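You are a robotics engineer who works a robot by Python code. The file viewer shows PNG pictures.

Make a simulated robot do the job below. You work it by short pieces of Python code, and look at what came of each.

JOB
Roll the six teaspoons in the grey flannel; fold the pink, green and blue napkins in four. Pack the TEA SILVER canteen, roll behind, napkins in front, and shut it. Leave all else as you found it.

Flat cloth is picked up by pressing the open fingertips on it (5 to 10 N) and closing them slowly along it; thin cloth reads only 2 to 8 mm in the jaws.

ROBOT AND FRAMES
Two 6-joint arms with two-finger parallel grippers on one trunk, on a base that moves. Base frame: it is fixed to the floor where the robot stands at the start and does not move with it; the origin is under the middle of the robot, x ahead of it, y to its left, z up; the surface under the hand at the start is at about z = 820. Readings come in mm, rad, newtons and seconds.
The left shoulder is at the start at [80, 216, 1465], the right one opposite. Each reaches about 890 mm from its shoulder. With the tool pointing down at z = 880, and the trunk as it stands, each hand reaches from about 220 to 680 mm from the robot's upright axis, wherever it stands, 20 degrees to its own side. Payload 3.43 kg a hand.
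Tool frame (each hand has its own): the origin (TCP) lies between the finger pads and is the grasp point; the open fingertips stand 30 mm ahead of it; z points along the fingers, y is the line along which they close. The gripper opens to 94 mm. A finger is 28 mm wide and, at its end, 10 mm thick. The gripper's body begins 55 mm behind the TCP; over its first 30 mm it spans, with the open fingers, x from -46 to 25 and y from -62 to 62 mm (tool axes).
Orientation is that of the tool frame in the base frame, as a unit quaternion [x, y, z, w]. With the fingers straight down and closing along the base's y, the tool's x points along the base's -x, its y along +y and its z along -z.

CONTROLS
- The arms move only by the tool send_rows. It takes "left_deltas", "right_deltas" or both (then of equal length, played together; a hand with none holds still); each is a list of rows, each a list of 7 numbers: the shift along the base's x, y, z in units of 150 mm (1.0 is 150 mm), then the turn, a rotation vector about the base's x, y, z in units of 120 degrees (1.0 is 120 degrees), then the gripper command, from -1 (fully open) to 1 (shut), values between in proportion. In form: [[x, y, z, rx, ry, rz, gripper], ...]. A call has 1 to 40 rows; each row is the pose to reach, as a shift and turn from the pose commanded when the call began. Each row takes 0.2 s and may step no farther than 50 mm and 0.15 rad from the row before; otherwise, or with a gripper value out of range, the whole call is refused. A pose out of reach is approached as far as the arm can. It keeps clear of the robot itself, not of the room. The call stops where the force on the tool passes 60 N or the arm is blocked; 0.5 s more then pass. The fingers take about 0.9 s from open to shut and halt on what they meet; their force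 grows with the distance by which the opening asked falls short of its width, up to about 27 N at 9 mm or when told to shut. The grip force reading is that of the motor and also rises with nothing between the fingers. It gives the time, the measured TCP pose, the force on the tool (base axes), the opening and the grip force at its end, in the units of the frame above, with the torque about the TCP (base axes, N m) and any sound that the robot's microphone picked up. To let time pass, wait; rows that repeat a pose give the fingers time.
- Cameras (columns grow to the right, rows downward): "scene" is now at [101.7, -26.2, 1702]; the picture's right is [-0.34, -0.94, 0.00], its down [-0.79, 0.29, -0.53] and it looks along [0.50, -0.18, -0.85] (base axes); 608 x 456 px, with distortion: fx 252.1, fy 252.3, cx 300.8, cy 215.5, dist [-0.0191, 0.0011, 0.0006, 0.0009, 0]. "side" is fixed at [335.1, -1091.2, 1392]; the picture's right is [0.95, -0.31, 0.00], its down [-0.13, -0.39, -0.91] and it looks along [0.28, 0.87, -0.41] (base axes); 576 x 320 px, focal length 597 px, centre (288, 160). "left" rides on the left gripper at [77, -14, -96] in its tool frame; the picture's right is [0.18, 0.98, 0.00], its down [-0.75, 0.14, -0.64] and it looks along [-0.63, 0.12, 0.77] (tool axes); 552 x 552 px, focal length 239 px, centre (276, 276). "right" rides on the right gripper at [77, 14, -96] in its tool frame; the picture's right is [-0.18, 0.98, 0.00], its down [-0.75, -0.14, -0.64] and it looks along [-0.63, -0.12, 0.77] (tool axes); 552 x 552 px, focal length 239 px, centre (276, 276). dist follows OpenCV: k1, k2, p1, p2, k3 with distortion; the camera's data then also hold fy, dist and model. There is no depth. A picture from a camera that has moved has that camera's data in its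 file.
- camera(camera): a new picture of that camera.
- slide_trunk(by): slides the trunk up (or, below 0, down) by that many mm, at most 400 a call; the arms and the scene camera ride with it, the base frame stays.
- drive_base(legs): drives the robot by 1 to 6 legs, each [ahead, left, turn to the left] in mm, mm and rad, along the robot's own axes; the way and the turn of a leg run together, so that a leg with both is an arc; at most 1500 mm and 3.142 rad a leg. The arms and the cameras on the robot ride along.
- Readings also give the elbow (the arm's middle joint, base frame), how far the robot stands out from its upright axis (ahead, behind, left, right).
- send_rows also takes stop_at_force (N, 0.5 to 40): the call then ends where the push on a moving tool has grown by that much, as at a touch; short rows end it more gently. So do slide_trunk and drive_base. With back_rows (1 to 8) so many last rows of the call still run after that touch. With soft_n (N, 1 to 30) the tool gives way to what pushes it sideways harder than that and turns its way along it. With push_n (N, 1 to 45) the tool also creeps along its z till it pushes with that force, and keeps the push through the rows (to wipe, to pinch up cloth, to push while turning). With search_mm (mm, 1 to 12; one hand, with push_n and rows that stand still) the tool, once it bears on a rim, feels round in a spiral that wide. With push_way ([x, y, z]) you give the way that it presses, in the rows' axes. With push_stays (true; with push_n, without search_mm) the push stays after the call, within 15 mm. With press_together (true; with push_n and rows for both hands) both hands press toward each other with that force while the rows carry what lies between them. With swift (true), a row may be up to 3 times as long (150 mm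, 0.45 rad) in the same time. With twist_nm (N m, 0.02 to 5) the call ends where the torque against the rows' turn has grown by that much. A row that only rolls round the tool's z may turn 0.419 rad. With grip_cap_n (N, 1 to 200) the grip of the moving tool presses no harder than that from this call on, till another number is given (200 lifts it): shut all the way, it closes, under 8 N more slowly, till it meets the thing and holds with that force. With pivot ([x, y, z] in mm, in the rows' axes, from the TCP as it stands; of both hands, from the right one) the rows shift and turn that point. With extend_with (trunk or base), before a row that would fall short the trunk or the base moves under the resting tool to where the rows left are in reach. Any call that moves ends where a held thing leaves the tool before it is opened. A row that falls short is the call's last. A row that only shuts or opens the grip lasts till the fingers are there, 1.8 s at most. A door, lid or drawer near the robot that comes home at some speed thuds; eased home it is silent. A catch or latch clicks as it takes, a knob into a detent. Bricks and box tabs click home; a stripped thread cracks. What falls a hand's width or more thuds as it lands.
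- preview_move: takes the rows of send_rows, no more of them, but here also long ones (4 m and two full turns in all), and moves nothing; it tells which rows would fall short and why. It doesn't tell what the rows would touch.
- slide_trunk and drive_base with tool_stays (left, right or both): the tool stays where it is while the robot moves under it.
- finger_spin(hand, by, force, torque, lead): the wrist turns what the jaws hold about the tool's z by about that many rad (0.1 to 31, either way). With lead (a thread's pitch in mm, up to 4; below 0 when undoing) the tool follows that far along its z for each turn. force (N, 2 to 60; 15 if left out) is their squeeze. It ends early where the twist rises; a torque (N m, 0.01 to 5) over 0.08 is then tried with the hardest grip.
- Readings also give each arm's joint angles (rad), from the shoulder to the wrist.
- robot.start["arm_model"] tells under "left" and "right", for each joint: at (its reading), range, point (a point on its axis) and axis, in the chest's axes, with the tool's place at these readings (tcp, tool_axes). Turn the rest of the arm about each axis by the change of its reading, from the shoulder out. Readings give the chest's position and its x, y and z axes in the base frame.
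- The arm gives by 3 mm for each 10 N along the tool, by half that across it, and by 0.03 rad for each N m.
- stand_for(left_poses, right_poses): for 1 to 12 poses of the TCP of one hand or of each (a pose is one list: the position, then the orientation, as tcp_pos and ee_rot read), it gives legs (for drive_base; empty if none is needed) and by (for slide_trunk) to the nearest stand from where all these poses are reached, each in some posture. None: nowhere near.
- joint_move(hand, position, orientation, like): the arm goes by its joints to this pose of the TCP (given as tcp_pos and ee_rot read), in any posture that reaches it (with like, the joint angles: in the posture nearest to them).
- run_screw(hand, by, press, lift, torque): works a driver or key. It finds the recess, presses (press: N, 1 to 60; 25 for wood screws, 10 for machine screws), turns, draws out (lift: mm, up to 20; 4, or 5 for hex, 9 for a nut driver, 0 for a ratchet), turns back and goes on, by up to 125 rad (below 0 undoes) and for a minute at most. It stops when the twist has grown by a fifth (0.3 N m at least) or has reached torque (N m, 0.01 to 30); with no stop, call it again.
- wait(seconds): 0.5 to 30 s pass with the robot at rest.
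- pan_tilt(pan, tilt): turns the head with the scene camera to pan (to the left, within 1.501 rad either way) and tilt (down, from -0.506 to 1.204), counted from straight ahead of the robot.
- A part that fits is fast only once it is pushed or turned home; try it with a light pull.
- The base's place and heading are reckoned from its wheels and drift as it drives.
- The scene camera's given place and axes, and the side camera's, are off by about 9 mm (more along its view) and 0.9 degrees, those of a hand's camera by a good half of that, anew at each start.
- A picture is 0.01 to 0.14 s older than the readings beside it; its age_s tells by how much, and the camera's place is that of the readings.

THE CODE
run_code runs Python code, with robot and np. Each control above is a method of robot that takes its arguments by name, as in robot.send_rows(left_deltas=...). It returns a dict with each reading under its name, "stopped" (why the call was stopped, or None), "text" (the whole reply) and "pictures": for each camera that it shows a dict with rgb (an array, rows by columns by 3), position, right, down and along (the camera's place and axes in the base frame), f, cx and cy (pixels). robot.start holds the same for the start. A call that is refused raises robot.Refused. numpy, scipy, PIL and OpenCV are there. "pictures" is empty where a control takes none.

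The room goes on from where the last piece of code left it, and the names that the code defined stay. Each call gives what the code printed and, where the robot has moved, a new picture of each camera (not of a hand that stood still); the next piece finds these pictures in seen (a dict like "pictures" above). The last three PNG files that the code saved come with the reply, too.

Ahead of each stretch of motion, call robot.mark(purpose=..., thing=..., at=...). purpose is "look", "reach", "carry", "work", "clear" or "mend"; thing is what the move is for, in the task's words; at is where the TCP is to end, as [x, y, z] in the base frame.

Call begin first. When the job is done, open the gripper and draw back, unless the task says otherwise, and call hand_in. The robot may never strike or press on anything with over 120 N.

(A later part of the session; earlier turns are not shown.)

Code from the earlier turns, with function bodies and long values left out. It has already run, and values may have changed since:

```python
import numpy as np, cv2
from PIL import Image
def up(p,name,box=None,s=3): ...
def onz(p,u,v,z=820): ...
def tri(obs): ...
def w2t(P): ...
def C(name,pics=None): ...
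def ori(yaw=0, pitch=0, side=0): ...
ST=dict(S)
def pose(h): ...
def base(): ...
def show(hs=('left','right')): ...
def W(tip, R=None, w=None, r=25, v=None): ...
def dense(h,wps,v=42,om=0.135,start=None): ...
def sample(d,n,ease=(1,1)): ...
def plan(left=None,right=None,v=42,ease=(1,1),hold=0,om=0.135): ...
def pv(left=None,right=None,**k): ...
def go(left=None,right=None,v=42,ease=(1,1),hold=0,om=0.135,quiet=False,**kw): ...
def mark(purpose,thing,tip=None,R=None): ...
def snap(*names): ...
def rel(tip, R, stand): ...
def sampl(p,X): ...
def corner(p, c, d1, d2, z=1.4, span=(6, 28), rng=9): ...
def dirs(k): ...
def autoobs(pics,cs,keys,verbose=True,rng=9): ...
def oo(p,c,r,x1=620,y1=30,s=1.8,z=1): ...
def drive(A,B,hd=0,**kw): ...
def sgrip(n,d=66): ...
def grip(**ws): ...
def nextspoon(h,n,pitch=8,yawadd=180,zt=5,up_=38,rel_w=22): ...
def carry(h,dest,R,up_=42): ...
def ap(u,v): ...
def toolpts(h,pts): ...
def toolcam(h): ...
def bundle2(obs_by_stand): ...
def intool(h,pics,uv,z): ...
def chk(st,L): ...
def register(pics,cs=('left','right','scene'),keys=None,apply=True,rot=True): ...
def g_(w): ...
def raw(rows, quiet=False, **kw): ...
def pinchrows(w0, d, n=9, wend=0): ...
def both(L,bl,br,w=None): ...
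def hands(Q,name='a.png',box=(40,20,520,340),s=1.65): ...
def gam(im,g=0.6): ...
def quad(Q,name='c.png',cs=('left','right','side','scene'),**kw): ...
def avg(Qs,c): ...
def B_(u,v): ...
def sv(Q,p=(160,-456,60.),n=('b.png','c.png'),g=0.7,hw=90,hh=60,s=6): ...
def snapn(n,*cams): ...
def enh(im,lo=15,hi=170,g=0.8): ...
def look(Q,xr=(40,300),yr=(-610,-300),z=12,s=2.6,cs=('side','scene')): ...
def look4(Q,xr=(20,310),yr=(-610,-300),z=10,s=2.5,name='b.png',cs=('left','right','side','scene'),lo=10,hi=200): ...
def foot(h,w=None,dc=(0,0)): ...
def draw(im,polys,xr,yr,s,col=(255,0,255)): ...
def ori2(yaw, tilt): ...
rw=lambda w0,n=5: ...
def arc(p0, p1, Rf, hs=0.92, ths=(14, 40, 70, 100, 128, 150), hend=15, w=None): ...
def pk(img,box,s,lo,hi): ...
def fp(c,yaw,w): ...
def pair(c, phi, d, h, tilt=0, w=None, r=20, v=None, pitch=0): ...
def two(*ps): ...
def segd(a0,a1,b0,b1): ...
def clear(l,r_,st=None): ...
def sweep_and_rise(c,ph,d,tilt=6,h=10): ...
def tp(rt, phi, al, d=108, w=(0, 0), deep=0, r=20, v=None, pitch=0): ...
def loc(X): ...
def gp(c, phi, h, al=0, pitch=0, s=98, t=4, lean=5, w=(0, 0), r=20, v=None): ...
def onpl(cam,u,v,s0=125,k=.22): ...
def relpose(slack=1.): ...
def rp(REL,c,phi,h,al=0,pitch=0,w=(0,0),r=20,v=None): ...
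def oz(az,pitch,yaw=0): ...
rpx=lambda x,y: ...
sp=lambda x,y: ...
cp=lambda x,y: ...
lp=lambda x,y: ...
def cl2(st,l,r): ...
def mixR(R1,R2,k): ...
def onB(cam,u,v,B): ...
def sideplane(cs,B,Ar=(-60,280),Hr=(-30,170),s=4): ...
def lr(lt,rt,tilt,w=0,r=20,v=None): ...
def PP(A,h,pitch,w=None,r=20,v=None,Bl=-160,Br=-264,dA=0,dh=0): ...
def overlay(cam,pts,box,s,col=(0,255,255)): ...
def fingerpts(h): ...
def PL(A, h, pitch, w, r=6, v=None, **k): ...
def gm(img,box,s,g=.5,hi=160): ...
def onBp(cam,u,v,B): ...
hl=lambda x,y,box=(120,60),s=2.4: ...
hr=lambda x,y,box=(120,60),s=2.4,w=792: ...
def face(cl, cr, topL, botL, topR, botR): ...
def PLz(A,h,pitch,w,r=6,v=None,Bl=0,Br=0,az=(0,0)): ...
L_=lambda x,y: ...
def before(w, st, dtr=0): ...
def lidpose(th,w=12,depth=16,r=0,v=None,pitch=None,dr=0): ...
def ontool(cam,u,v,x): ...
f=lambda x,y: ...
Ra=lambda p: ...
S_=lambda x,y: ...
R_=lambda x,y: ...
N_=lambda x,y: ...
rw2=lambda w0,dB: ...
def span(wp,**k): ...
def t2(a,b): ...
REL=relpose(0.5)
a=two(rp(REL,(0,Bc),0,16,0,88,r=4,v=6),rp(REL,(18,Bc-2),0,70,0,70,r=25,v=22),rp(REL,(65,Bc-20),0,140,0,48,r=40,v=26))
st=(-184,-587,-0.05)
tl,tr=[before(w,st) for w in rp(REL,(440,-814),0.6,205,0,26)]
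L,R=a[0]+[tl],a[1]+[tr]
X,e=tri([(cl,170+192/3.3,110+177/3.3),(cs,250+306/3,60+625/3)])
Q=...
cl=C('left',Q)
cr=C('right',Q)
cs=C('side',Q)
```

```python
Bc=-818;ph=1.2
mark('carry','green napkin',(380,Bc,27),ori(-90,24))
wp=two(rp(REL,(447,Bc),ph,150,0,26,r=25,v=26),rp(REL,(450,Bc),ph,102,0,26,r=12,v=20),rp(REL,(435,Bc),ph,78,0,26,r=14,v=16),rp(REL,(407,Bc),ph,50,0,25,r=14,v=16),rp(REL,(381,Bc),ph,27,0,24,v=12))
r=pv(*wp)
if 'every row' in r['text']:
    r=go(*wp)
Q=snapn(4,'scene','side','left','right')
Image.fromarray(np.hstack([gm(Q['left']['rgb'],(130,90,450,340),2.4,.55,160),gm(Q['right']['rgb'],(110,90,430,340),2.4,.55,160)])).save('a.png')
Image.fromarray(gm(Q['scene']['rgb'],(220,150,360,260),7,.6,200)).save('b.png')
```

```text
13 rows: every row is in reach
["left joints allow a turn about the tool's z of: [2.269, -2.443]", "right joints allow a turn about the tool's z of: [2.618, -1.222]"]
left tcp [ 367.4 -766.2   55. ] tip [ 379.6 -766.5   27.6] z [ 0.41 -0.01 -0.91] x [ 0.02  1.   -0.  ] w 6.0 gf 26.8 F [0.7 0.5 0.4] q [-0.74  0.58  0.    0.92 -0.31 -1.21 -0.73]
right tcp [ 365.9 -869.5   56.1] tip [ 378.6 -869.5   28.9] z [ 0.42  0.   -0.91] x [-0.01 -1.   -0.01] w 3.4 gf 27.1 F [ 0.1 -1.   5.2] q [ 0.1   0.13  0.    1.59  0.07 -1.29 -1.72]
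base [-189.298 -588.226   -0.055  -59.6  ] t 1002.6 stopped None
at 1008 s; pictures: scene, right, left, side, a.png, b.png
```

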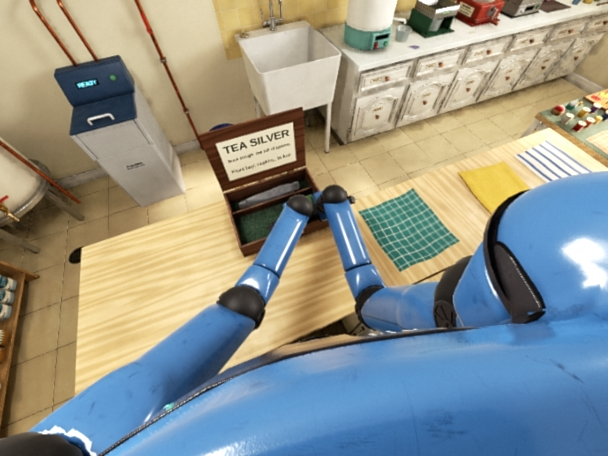

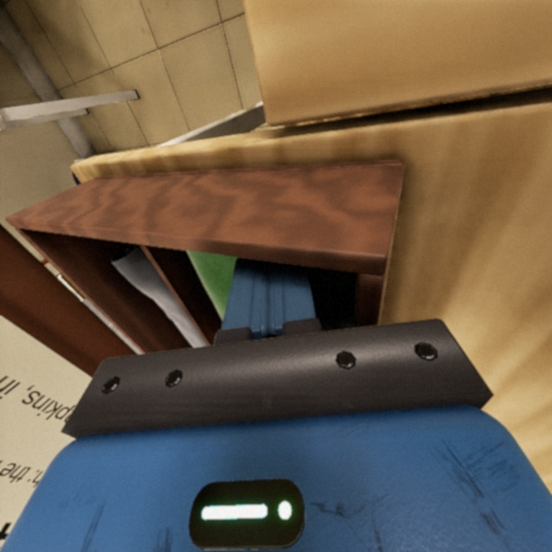

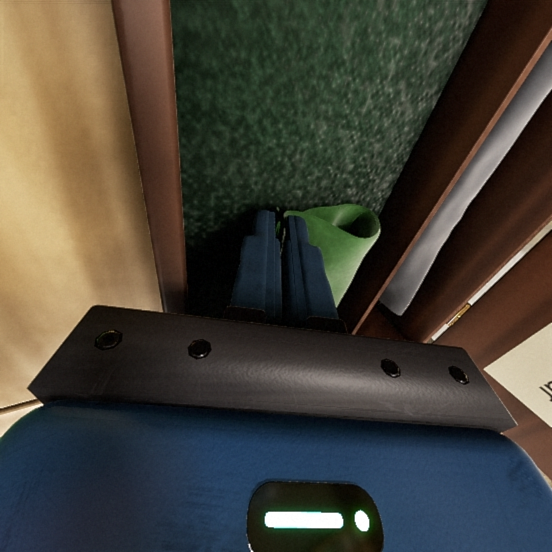

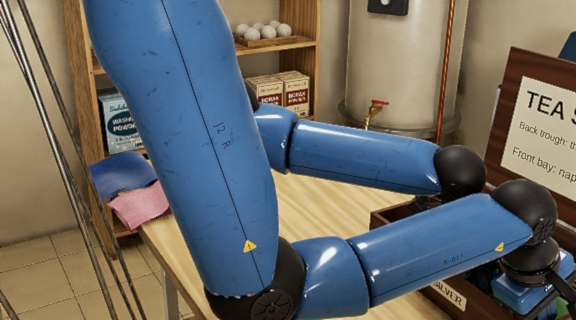

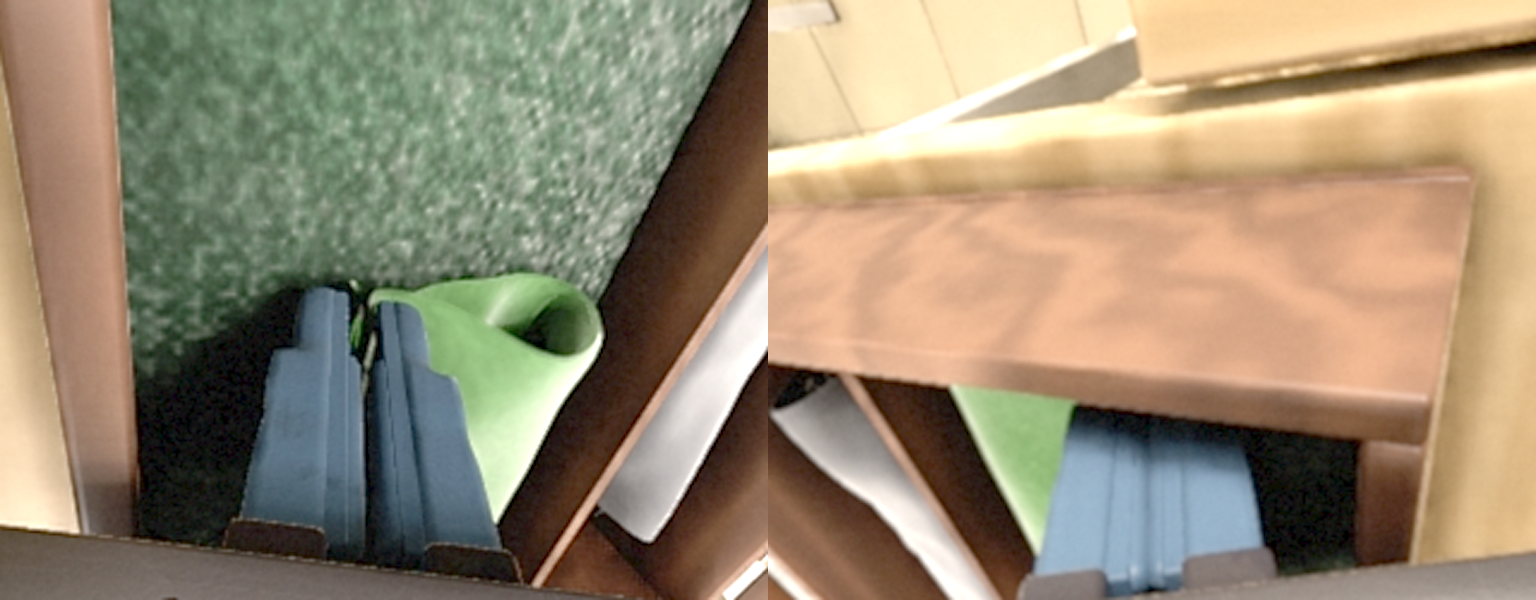

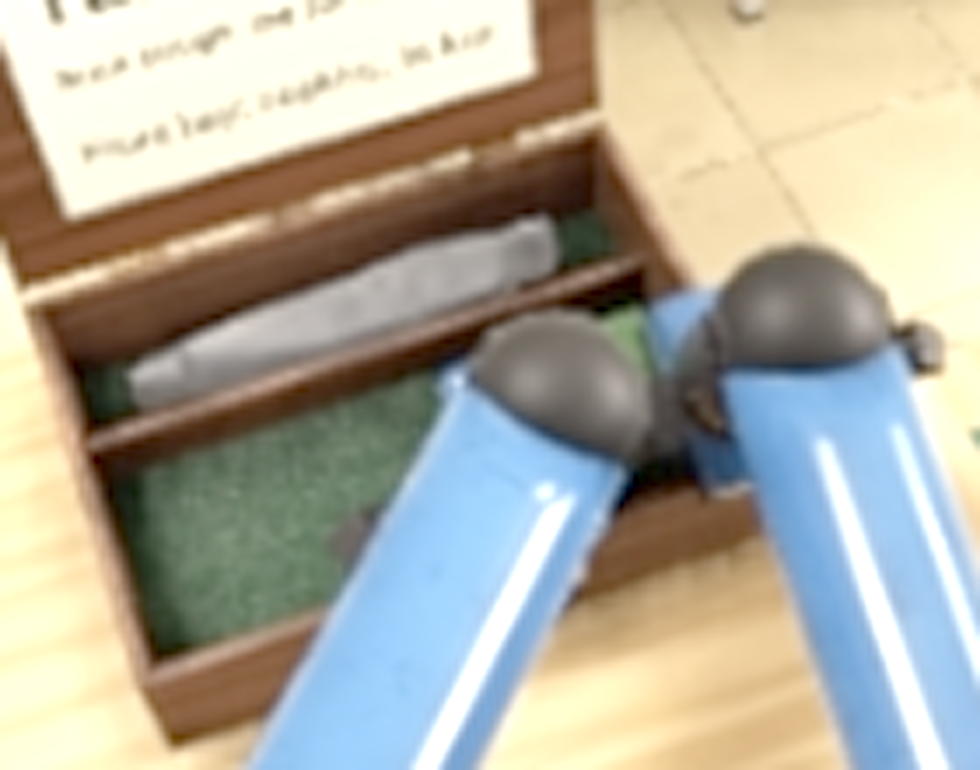

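```python
cl=C('left',Q);cr=C('right',Q)
print([onBp(cl,130+x/2.4,90+y/2.4,-756) for x,y in[(603,330),(540,273),(570,356),(440,285),(372,295)]])
print('divider foot',[onz(cl,130+x/2.4,90+y/2.4,9).round(1) for x,y in[(612,280),(750,5)]])
print('front inner top',[onz(cl,130+x/2.4,90+y/2.4,78).round(1) for x,y in[(133,430),(110,5)]])
print([(k,w2t(v).round(0)) for k,v in ST.items() if 'elbow' in k])
Image.fromarray(gm(Q['side']['rgb'],(426,180,576,320),6,.6,200)).save('b.png')
```

```text
[array([ 444.6, -756. ,   44.6]), array([ 449.3, -756. ,   11.7]), array([ 424.6, -756. ,   54.3]), array([ 409.8, -756. ,   17.1]), array([ 387.3, -756. ,   21.1])]
divider foot [array([ 485.5, -760.6,    9. ]), array([ 485.8, -685.8,    9. ])]
front inner top [array([ 323.8, -742.1,   78. ]), array([ 325. , -699.7,   78. ])]
[('left_elbow', array([  64., -541.,  302.])), ('right_elbow', array([ -37., -821.,  232.]))]
at 1008 s; pictures: b.png
```

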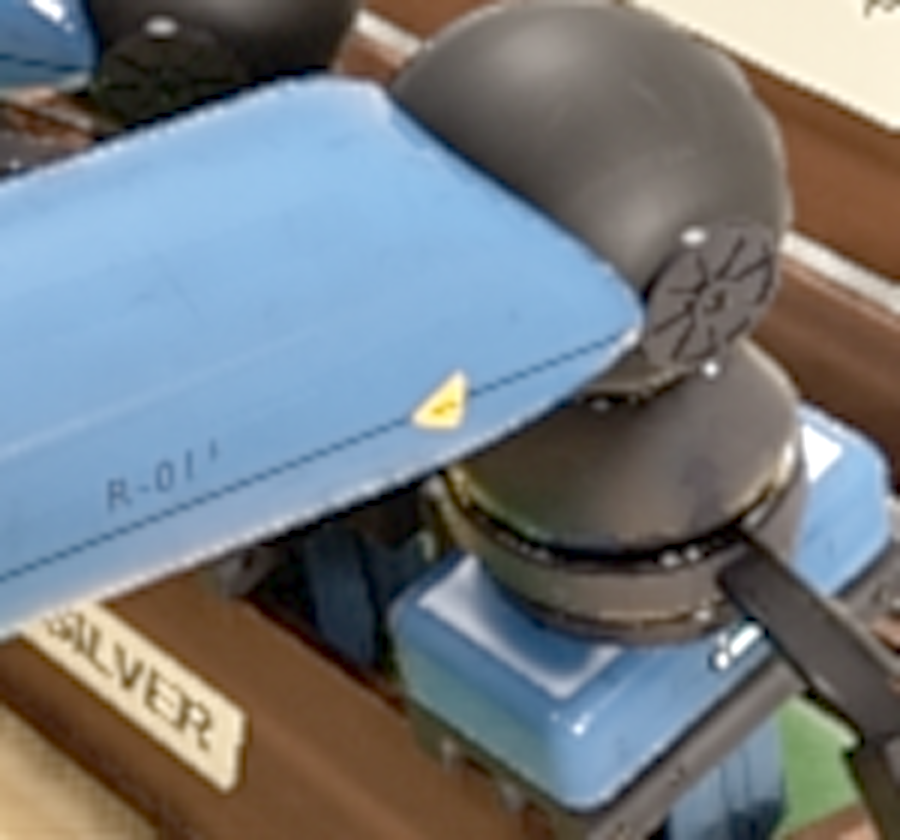

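```python
mark('clear','green napkin',(345,Bc,125),ori(-90,24))
go(*two(rp(REL,(381.5,Bc),ph,30,0,23.5,w=(22,22),r=0,v=3)),hold=2,quiet=True)
go(*two(rp(REL,(369,Bc),ph,56,0,23.5,w=(24,24),r=10,v=10),rp(REL,(342,Bc),ph,122,0,24,w=(30,30),v=25)))
Q=snapn(4,'scene','side','left','right')
Image.fromarray(np.hstack([gm(Q['left']['rgb'],(130,90,450,340),2.4,.55,160),gm(Q['right']['rgb'],(110,90,430,340),2.4,.55,160)])).save('a.png')
Image.fromarray(gm(Q['scene']['rgb'],(220,150,360,260),7,.6,200)).save('b.png')
```

```text
['left_mean force: [0.26, -0.92, 0.29]', 'right_mean force: [1.06, -0.01, 0.31]', "left joints allow a turn about the tool's z of: [2.269, -2.443]", "right joints allow a turn about the tool's z of: [2.618, -1.222]"]
["left joints allow a turn about the tool's z of: [2.094, -2.443]", "right joints allow a turn about the tool's z of: [2.618, -1.222]"]
left tcp [ 330.9 -766.8  148.9] tip [ 343.3 -767.1  121.6] z [ 0.41 -0.01 -0.91] x [0.03 1.   0.  ] w 28.9 gf 0.1 F [ 1.1 -1.8  0.3] q [-0.79  0.48  0.    1.37 -0.31 -1.56 -0.8 ]
right tcp [ 328.8 -869.7  148.9] tip [ 341.3 -869.7  121.6] z [ 0.42 -0.   -0.91] x [-0.01 -1.   -0.01] w 29.4 gf 0.2 F [ 0.2 -1.2 -0.7] q [ 0.11  0.09  0.    1.95  0.07 -1.61 -1.7 ]
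base [-189.277 -588.128   -0.055  -59.6  ] t 1011.4 stopped None
at 1011 s; pictures: scene, right, left, side, a.png, b.png
```

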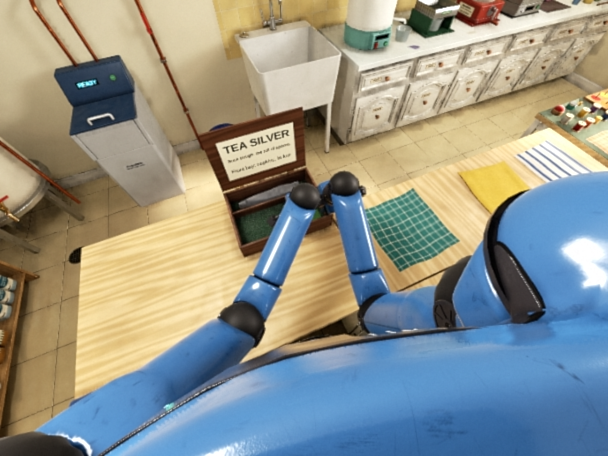

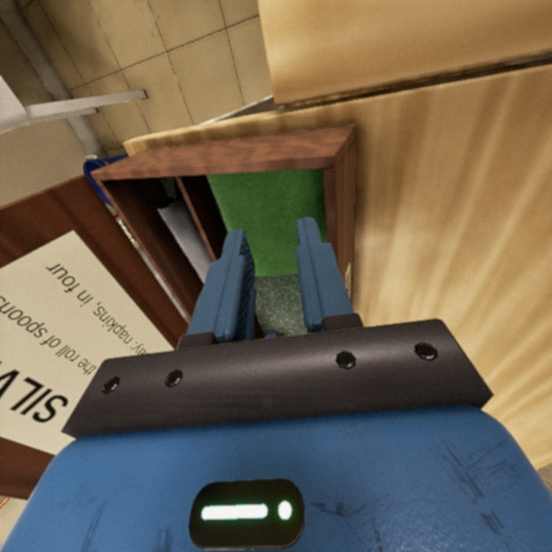

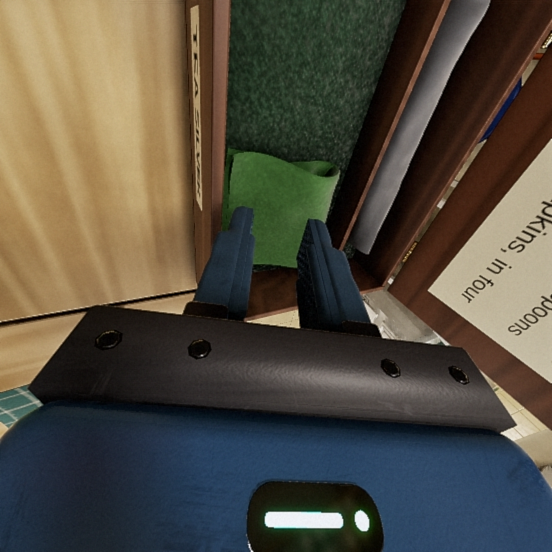

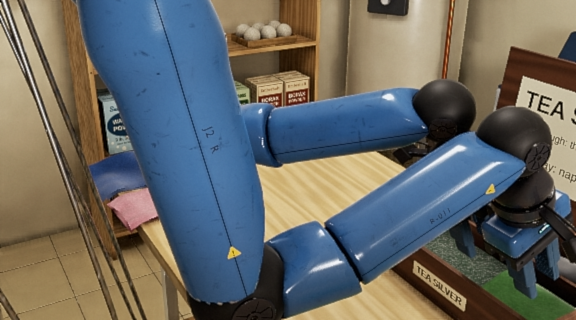

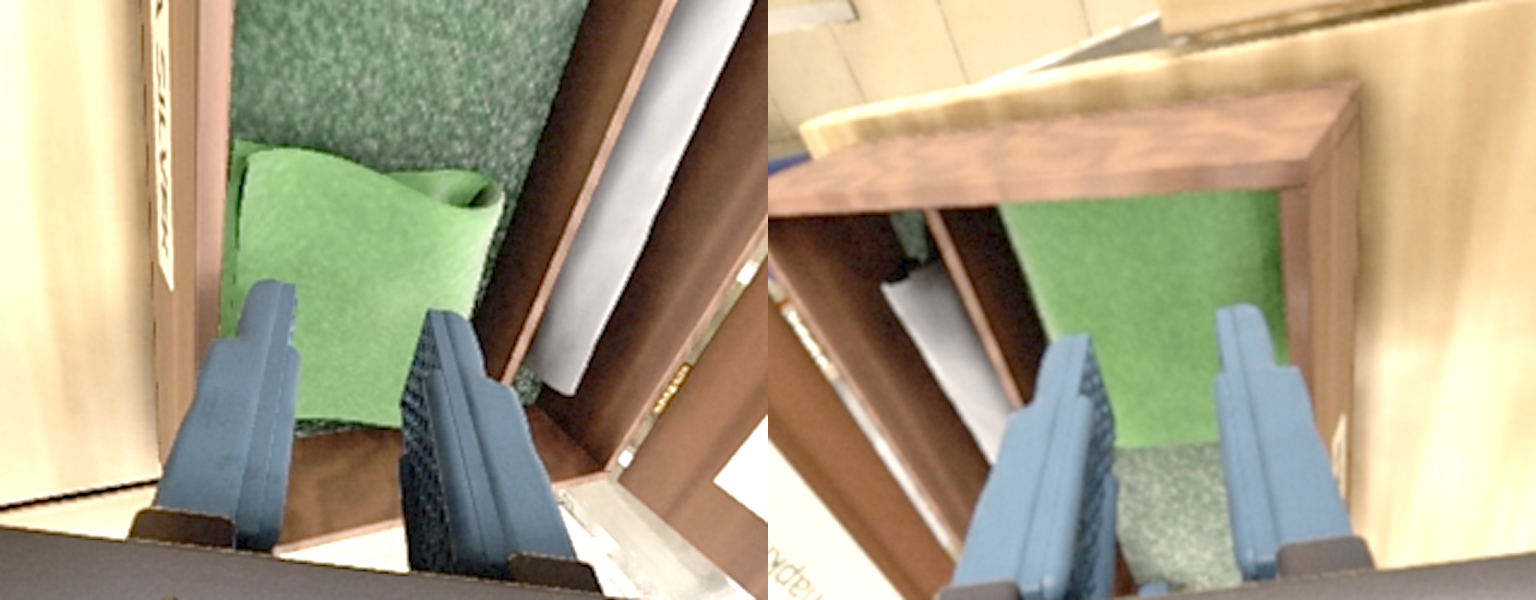

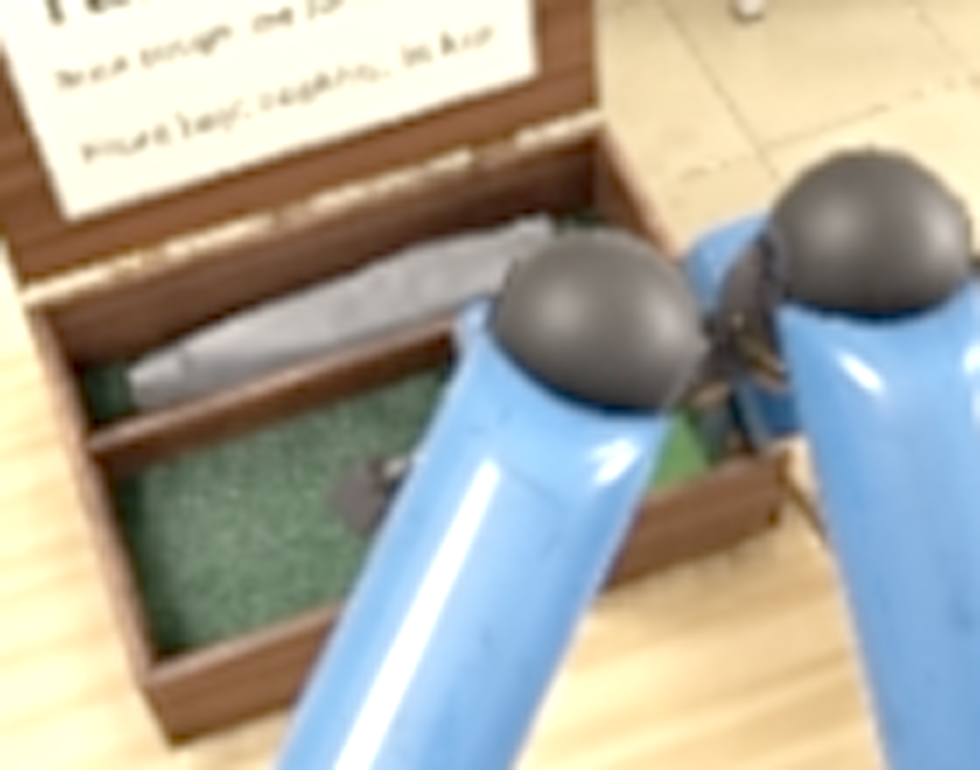

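```python
mark('reach','pink napkin',(0,-164,4),ori(-90,90))
r=drive(-472,-170,0)
L=[W((5,-235,100),ori(-90,36),40,r=50),W((-62,-170,45),ori(-90,46),50,r=25),W((-68,-164,3),ori(-90,48),54,v=25)]
R=[W((7,-339,100),ori(90,36),40,r=50),W((-62,-274,45),ori(90,46),50,r=25),W((-68,-268,3),ori(90,48),54,v=25)]
r=pv(L,R);inf=span((L,R))
if 'every row' in r['text'] and not ST.get('stopped'):
    r=go(L,R)
    Q=snapn(3,'scene','side','left','right')
    hands(Q,box=(120,60,450,340),s=2.4)
```

```text
[]
left tcp [  60.1 -324.2  148.7] tip [  72.5 -323.9  121.4] z [ 0.41  0.01 -0.91] x [-0.02  1.    0.  ] w 28.9 gf 0.1 F [ 0.5 -1.4  1.5] q [-0.79  0.48  0.    1.37 -0.3  -1.56 -0.8 ]
right tcp [  63.4 -427.5  148.2] tip [  75.9 -426.9  120.9] z [ 0.42  0.02 -0.91] x [ 0.04 -1.   -0.  ] w 29.4 gf 0.1 F [ 0.5  0.4 -0.1] q [ 0.11  0.09  0.    1.95  0.07 -1.61 -1.7 ]
base [-468.439 -172.612   -0.002  -59.7  ] t 1015.0 stopped None
9 rows: every row is in reach
[103.3 103.5 103.6 103.8 104.  104.1 104.  104.  104. ]
["left joints allow a turn about the tool's z of: [2.618, -2.618]", "right joints allow a turn about the tool's z of: [2.443, -2.443]"]
left tcp [ -90.7 -162.5   23.7] tip [ -68.6 -162.5    3.5] z [ 0.74  0.   -0.67] x [-0.  1. -0.] w 54.9 gf 0.0 F [-0.4 -0.7  2.5] q [-0.95 -0.27  0.    1.75 -0.76 -1.07 -0.37]
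right tcp [ -91.4 -266.5   23.8] tip [ -69.1 -266.5    3.7] z [ 0.74 -0.   -0.67] x [ 0. -1.  0.] w 53.3 gf 0.0 F [ 2.1 -0.9  0.7] q [-0.7  -0.44  0.    1.87 -0.69 -0.85 -0.57]
base [-468.592 -172.374   -0.002  -59.6  ] t 1017.4 stopped None
at 1017 s; pictures: scene, right, left, side, a.png
```

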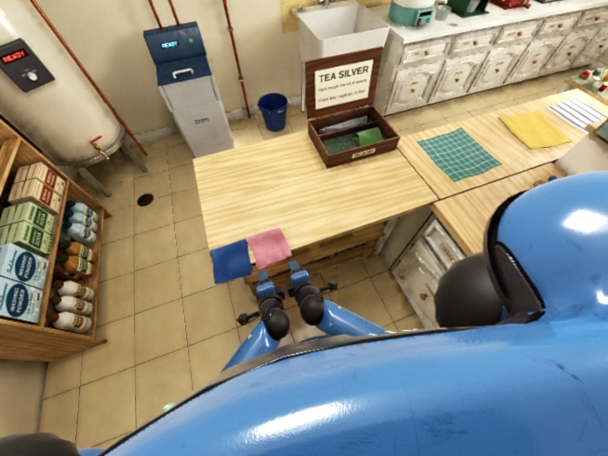

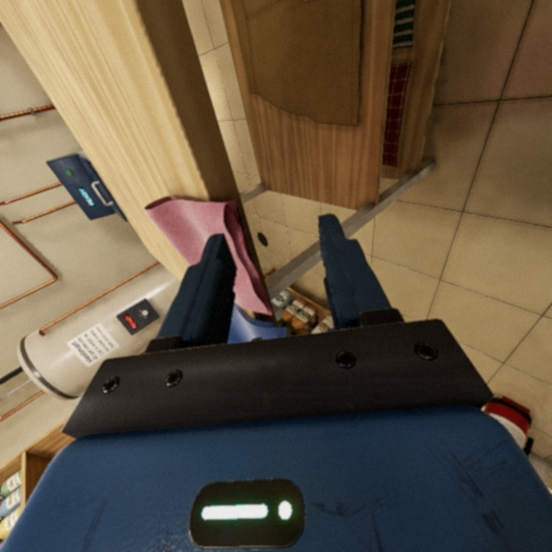

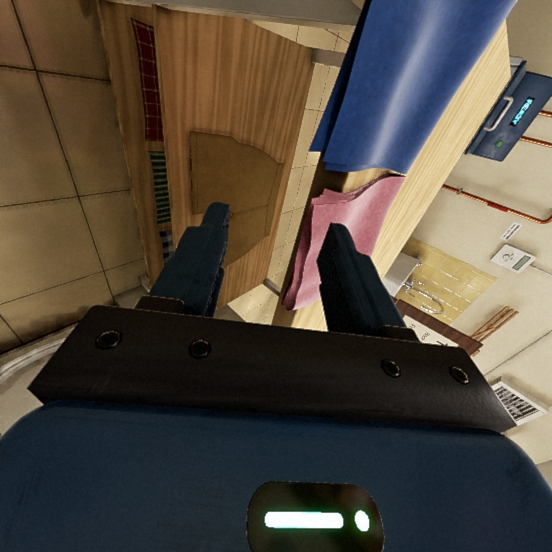

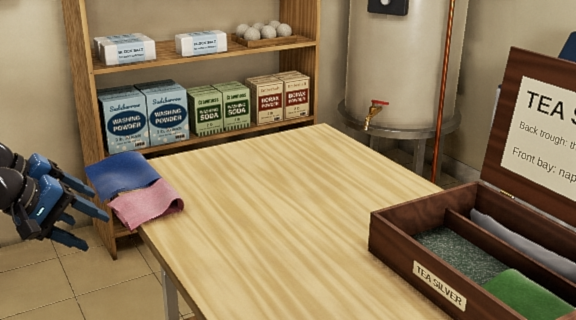

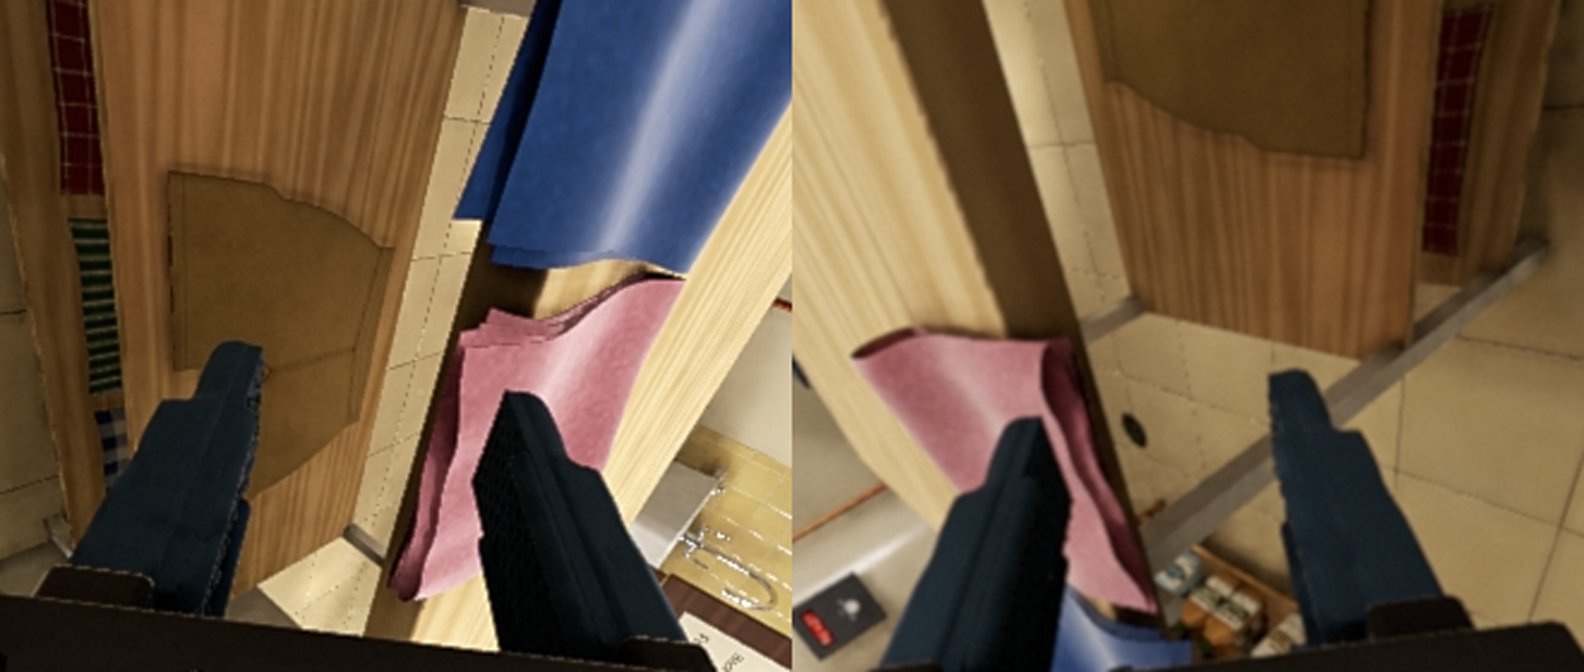

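```python
cl=C('left',Q);cr=C('right',Q)
Image.fromarray(np.hstack([gm(Q['left']['rgb'],(265,160,365,325),6.5,.6,200),gm(Q['right']['rgb'],(195,175,305,340),6.5,.6,200)])).save('a.png')
print('left top corner',t2((464,347),(1157,611)))
print('right top fold',t2((418,598),(1044,345)))
print('right low fold',t2((391,585),(1068,340)))
print('L top edge',[onz(cl,*hl(*p),1).round(1) for p in[(535,312),(550,272),(412,630)]])
print('R top edge',[onz(cr,*hr(*p),1).round(1) for p in[(1005,330),(945,170)]])
for p in[(490,308),(464,330),(464,347),(453,218),(492,262)]:print(p,[onBp(cl,*hl(*p),b) for b in((-148,-152) if p[1]>300 else (-128,-132))])
```

```text
left top corner (array([ -22.7, -155.4,   -4.2]), [array([-1.4, -0.4]), array([-0.9,  0.3])])
right top fold (array([  -4.2, -277. ,   -1. ]), [array([-2.3, -0.8]), array([-3.2,  1. ])])
right low fold (array([  -7.9, -275.9,  -11. ]), [array([0.1, 0. ]), array([ 0.1, -0. ])])
L top edge [array([   8.1, -147.6,    1. ]), array([   8.1, -135.1,    1. ]), array([   3.8, -305.7,    1. ])]
R top edge [array([  10. , -281.1,    1. ]), array([   9.5, -328. ,    1. ])]
(490, 308) [array([  -4.8, -148. ,   -8.1]), array([   6.8, -152. ,  -14.1])]
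(464, 330) [array([ -29.3, -148. ,   -1. ]), array([ -19.4, -152. ,   -6.5])]
(464, 347) [array([ -39.2, -148. ,    6. ]), array([ -30.1, -152. ,    1. ])]
(453, 218) [array([  -6.7, -128. ,  -28.5]), array([  10.9, -132. ,  -40. ])]
(492, 262) [array([ -32.8, -128. ,    3. ]), array([ -17.9, -132. ,   -5.1])]
at 1017 s; pictures: a.png
```

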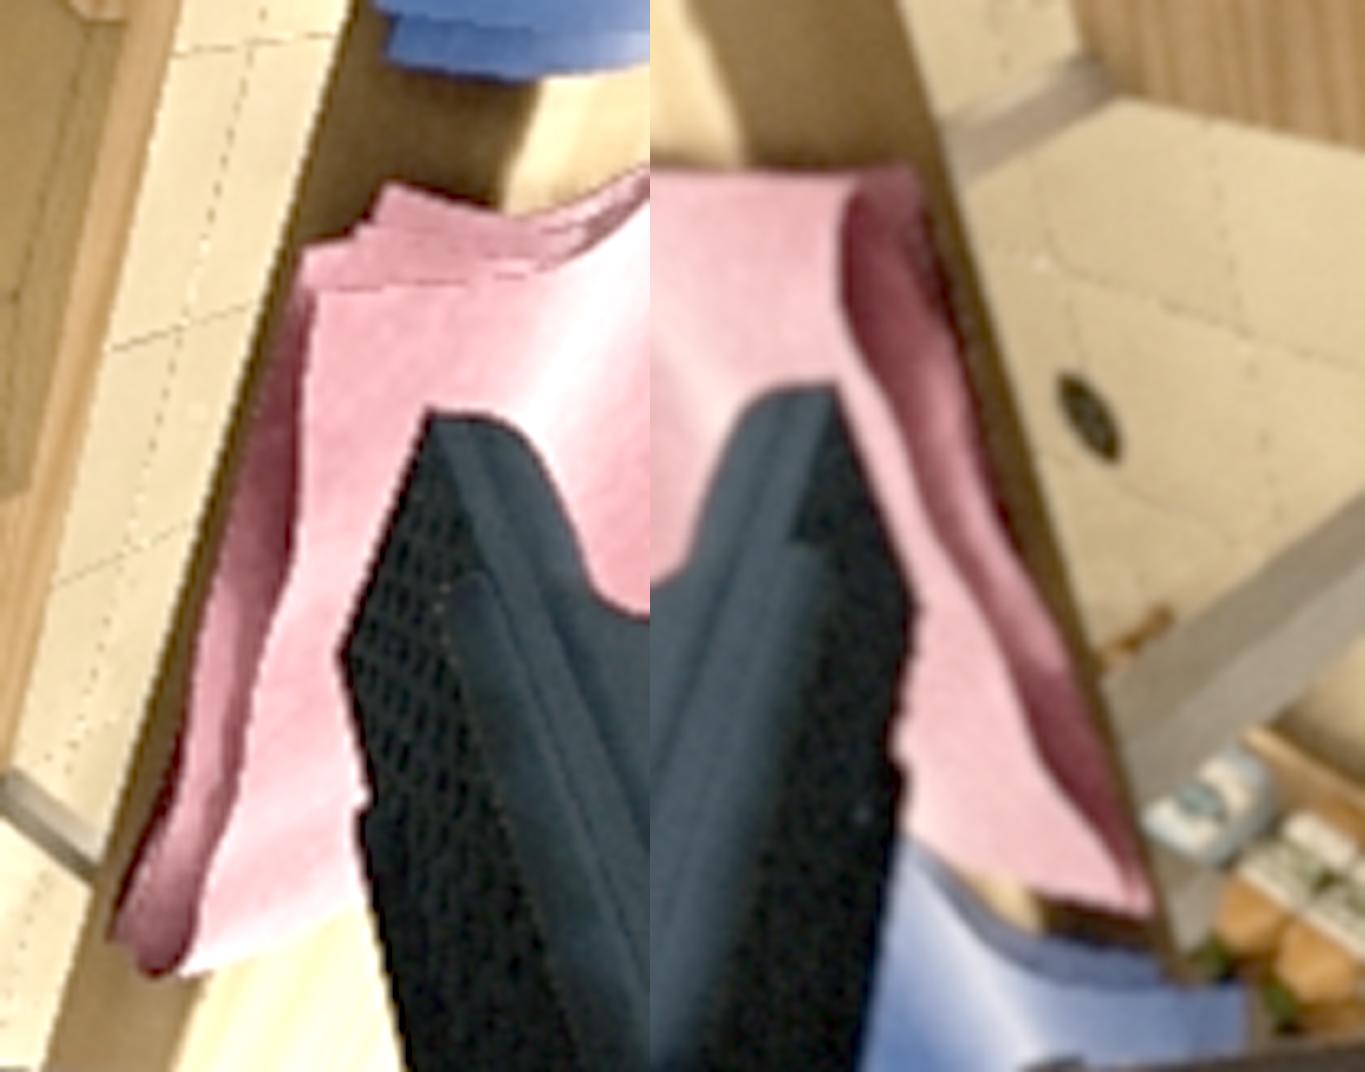

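```python
K=dict(Bl=-163.5,Br=-267.5,az=(0,0));p=91
mark('reach','pink napkin',(5,-164,4),ori(-90,p))
L,R=two(PLz(-54,-26,p-29,50,r=12,**K),PLz(-26,-23,p-11,48,r=10,v=18,**K),PLz(4.5,-18,p,46,r=4,v=12,**K),PLz(4.5,-4,p,32,v=6,**K))
r=pv(L,R)
if 'every row' in r['text']:
    r=go(L,R)
Q=snapn(4,'scene','side','left','right')
Image.fromarray(np.hstack([gm(Q['left']['rgb'],(215,175,335,330),6,.6,200),gm(Q['right']['rgb'],(225,175,345,330),6,.6,200)])).save('a.png')
Image.fromarray(gm(Q['scene']['rgb'],(215,210,325,310),7,.8,255)).save('c.png')
up(gam(Q['side']['rgb'],.8),'b.png',(40,130,200,250),6)
```

```text
9 rows: every row is in reach
["left joints allow a turn about the tool's z of: [2.793, -2.269]", "right joints allow a turn about the tool's z of: [2.094, -2.967]"]
left tcp [ -25.9 -163.9   11.2] tip [   4.1 -164.    11.9] z [ 1.   -0.    0.02] x [0. 1. 0.] w 31.7 gf 0.0 F [-0.4  0.3  2.4] q [-0.92 -0.04  0.    0.99 -2.01 -1.07  0.74]
right tcp [ -24.8 -268.    11.3] tip [   5.2 -267.9   11.8] z [1.   0.   0.02] x [ 0.   -1.   -0.01] w 32.2 gf 0.0 F [ 1.6 -0.5 -0.7] q [-0.65 -0.21  0.    1.15 -2.25 -0.87  0.89]
base [-468.495 -172.395   -0.002  -59.6  ] t 1019.8 stopped None
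at 1020 s; pictures: scene, right, left, side, a.png, c.png, b.png
```

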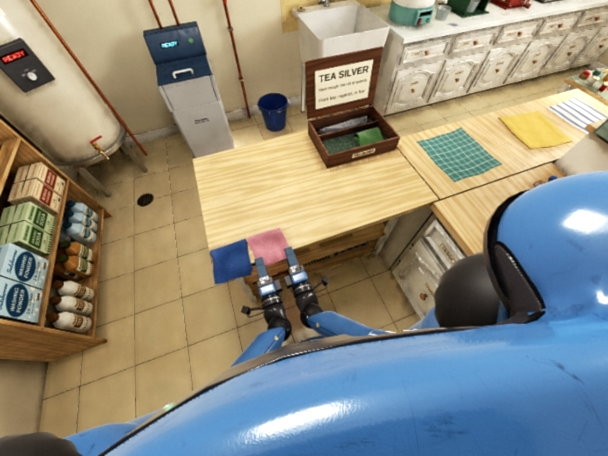

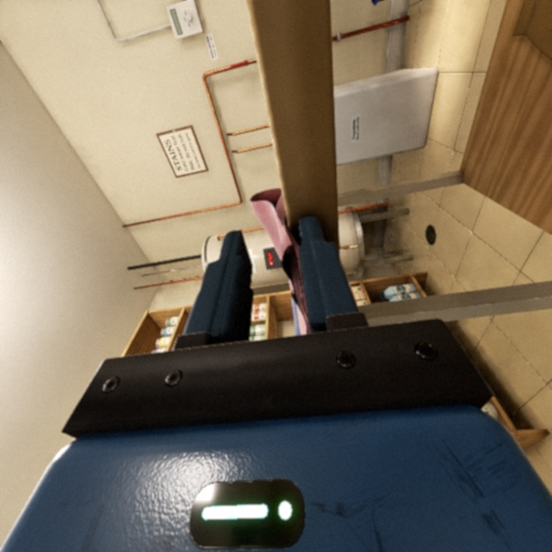

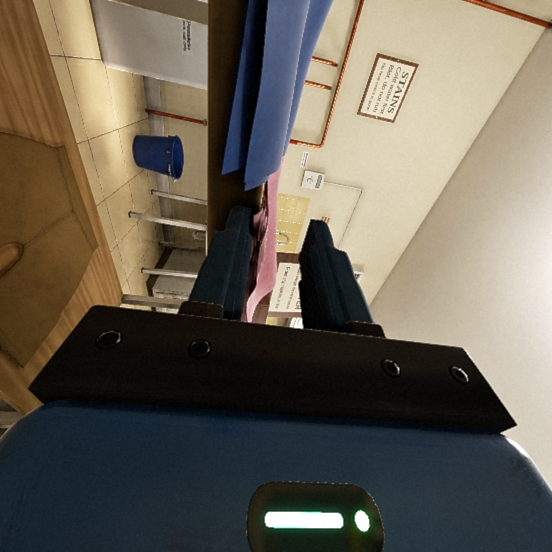

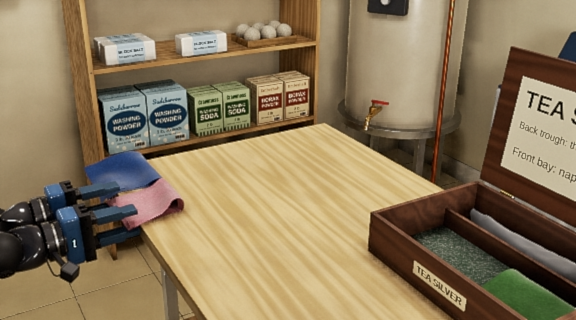

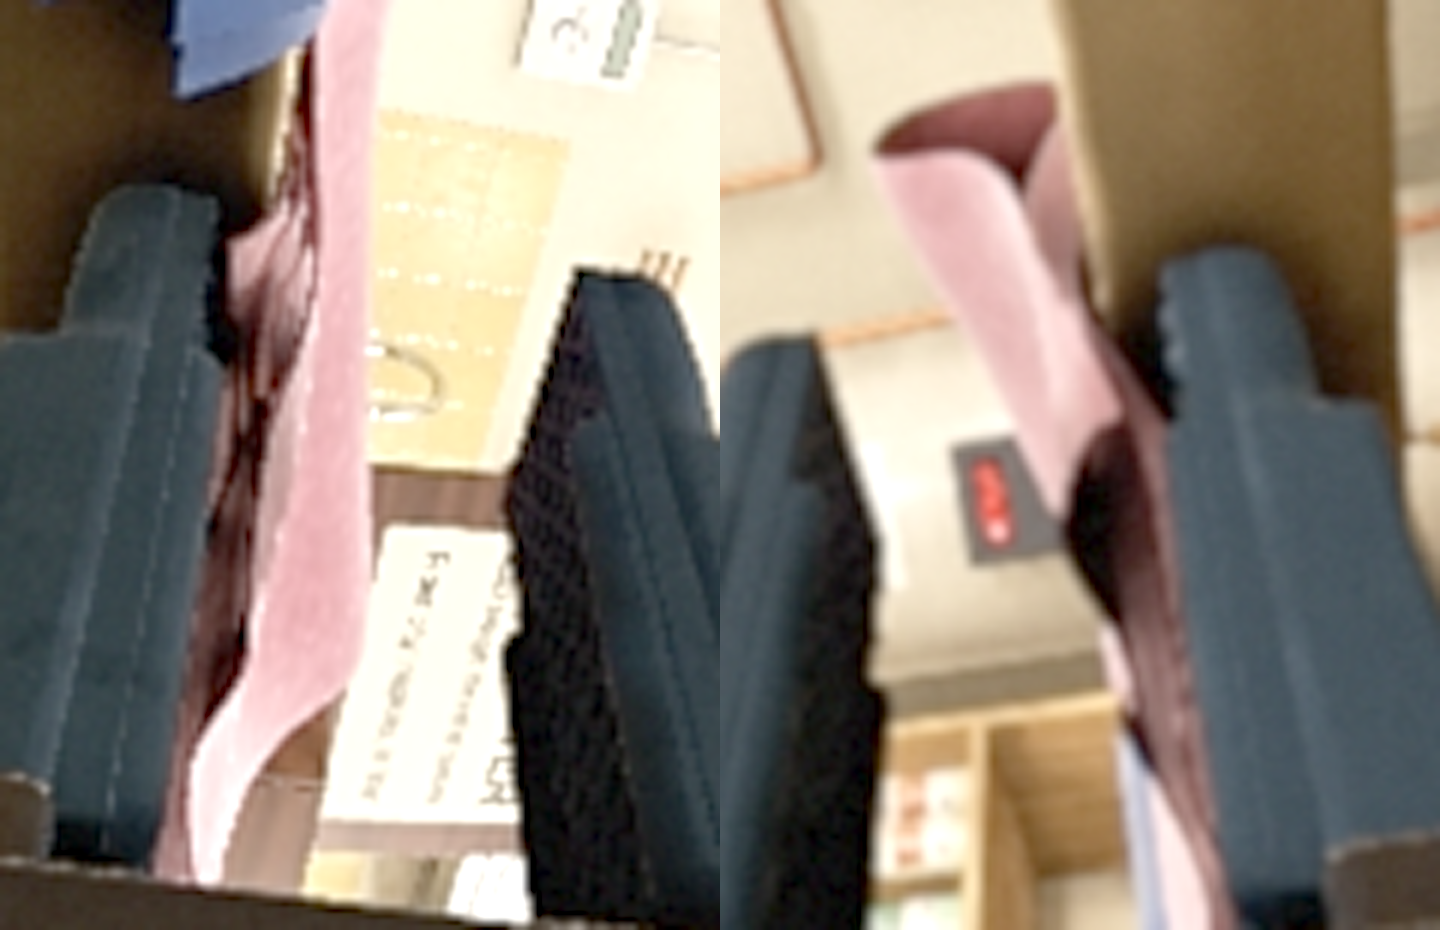

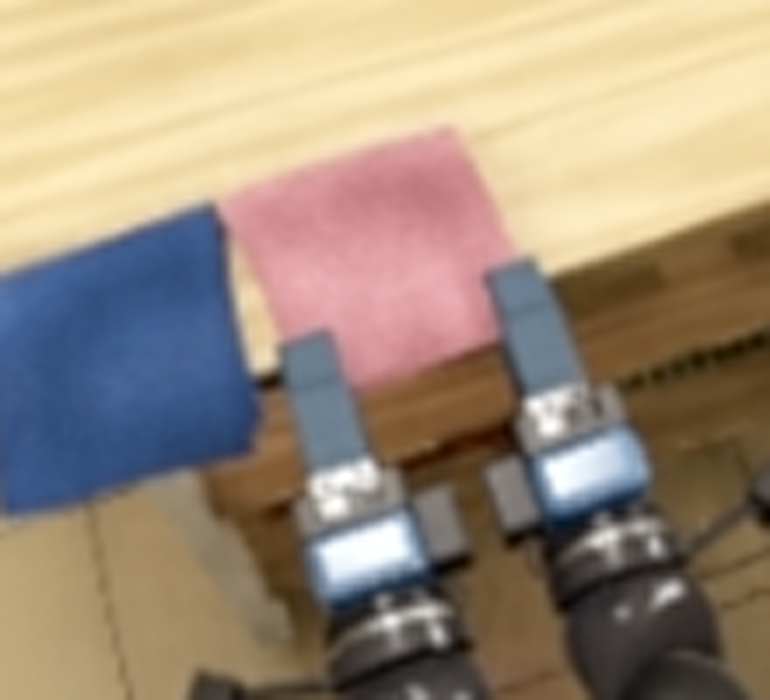

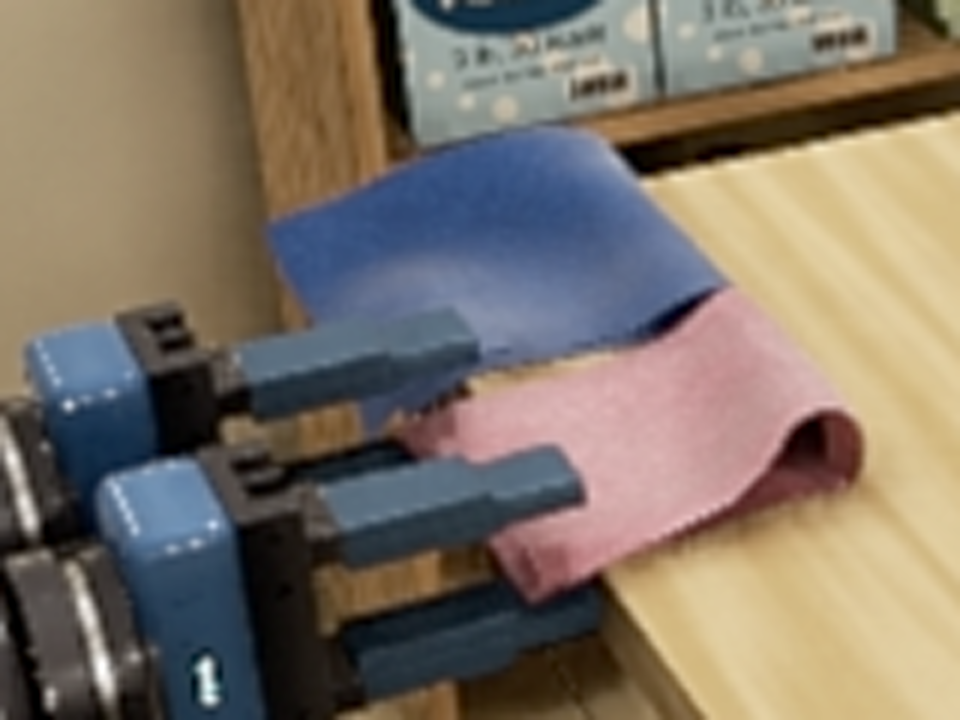

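```python
raw({'left':[(0.7,0,-5.5,0)]*2,'right':[(0,0,-5.5,0)]*2})
REL=relpose(0.5);print(REL[0].round(1))
Q=snapn(3,'left','right','side')
Image.fromarray(np.hstack([gm(Q['left']['rgb'],(225,155,335,300),6,.5,200),gm(Q['right']['rgb'],(225,155,335,300),6,.5,200)])).save('a.png')
up(gam(Q['side']['rgb'],.8),'b.png',(40,130,200,250),6)
```

```text
left tcp [ -25.8 -163.3    6.3] tip [   4.2 -163.4    7. ] z [ 1.   -0.    0.02] x [0. 1. 0.] w 6.0 gf 26.6 F [ 0.5 -0.3  3.5] q [-0.92 -0.02  0.    0.95 -2.02 -1.08  0.77]
right tcp [ -25.8 -267.9    6.5] tip [   4.2 -267.8    7. ] z [1.   0.   0.02] x [ 0.   -1.   -0.01] w 3.1 gf 27.0 F [ 2.9 -1.1 -0.4] q [-0.65 -0.2   0.    1.12 -2.26 -0.89  0.91]
base [-468.592 -172.374   -0.002  -59.6  ] t 1020.8 stopped None
[-103.9    0.4    0.4]
at 1021 s; pictures: scene, right, left, side, a.png, b.png
```

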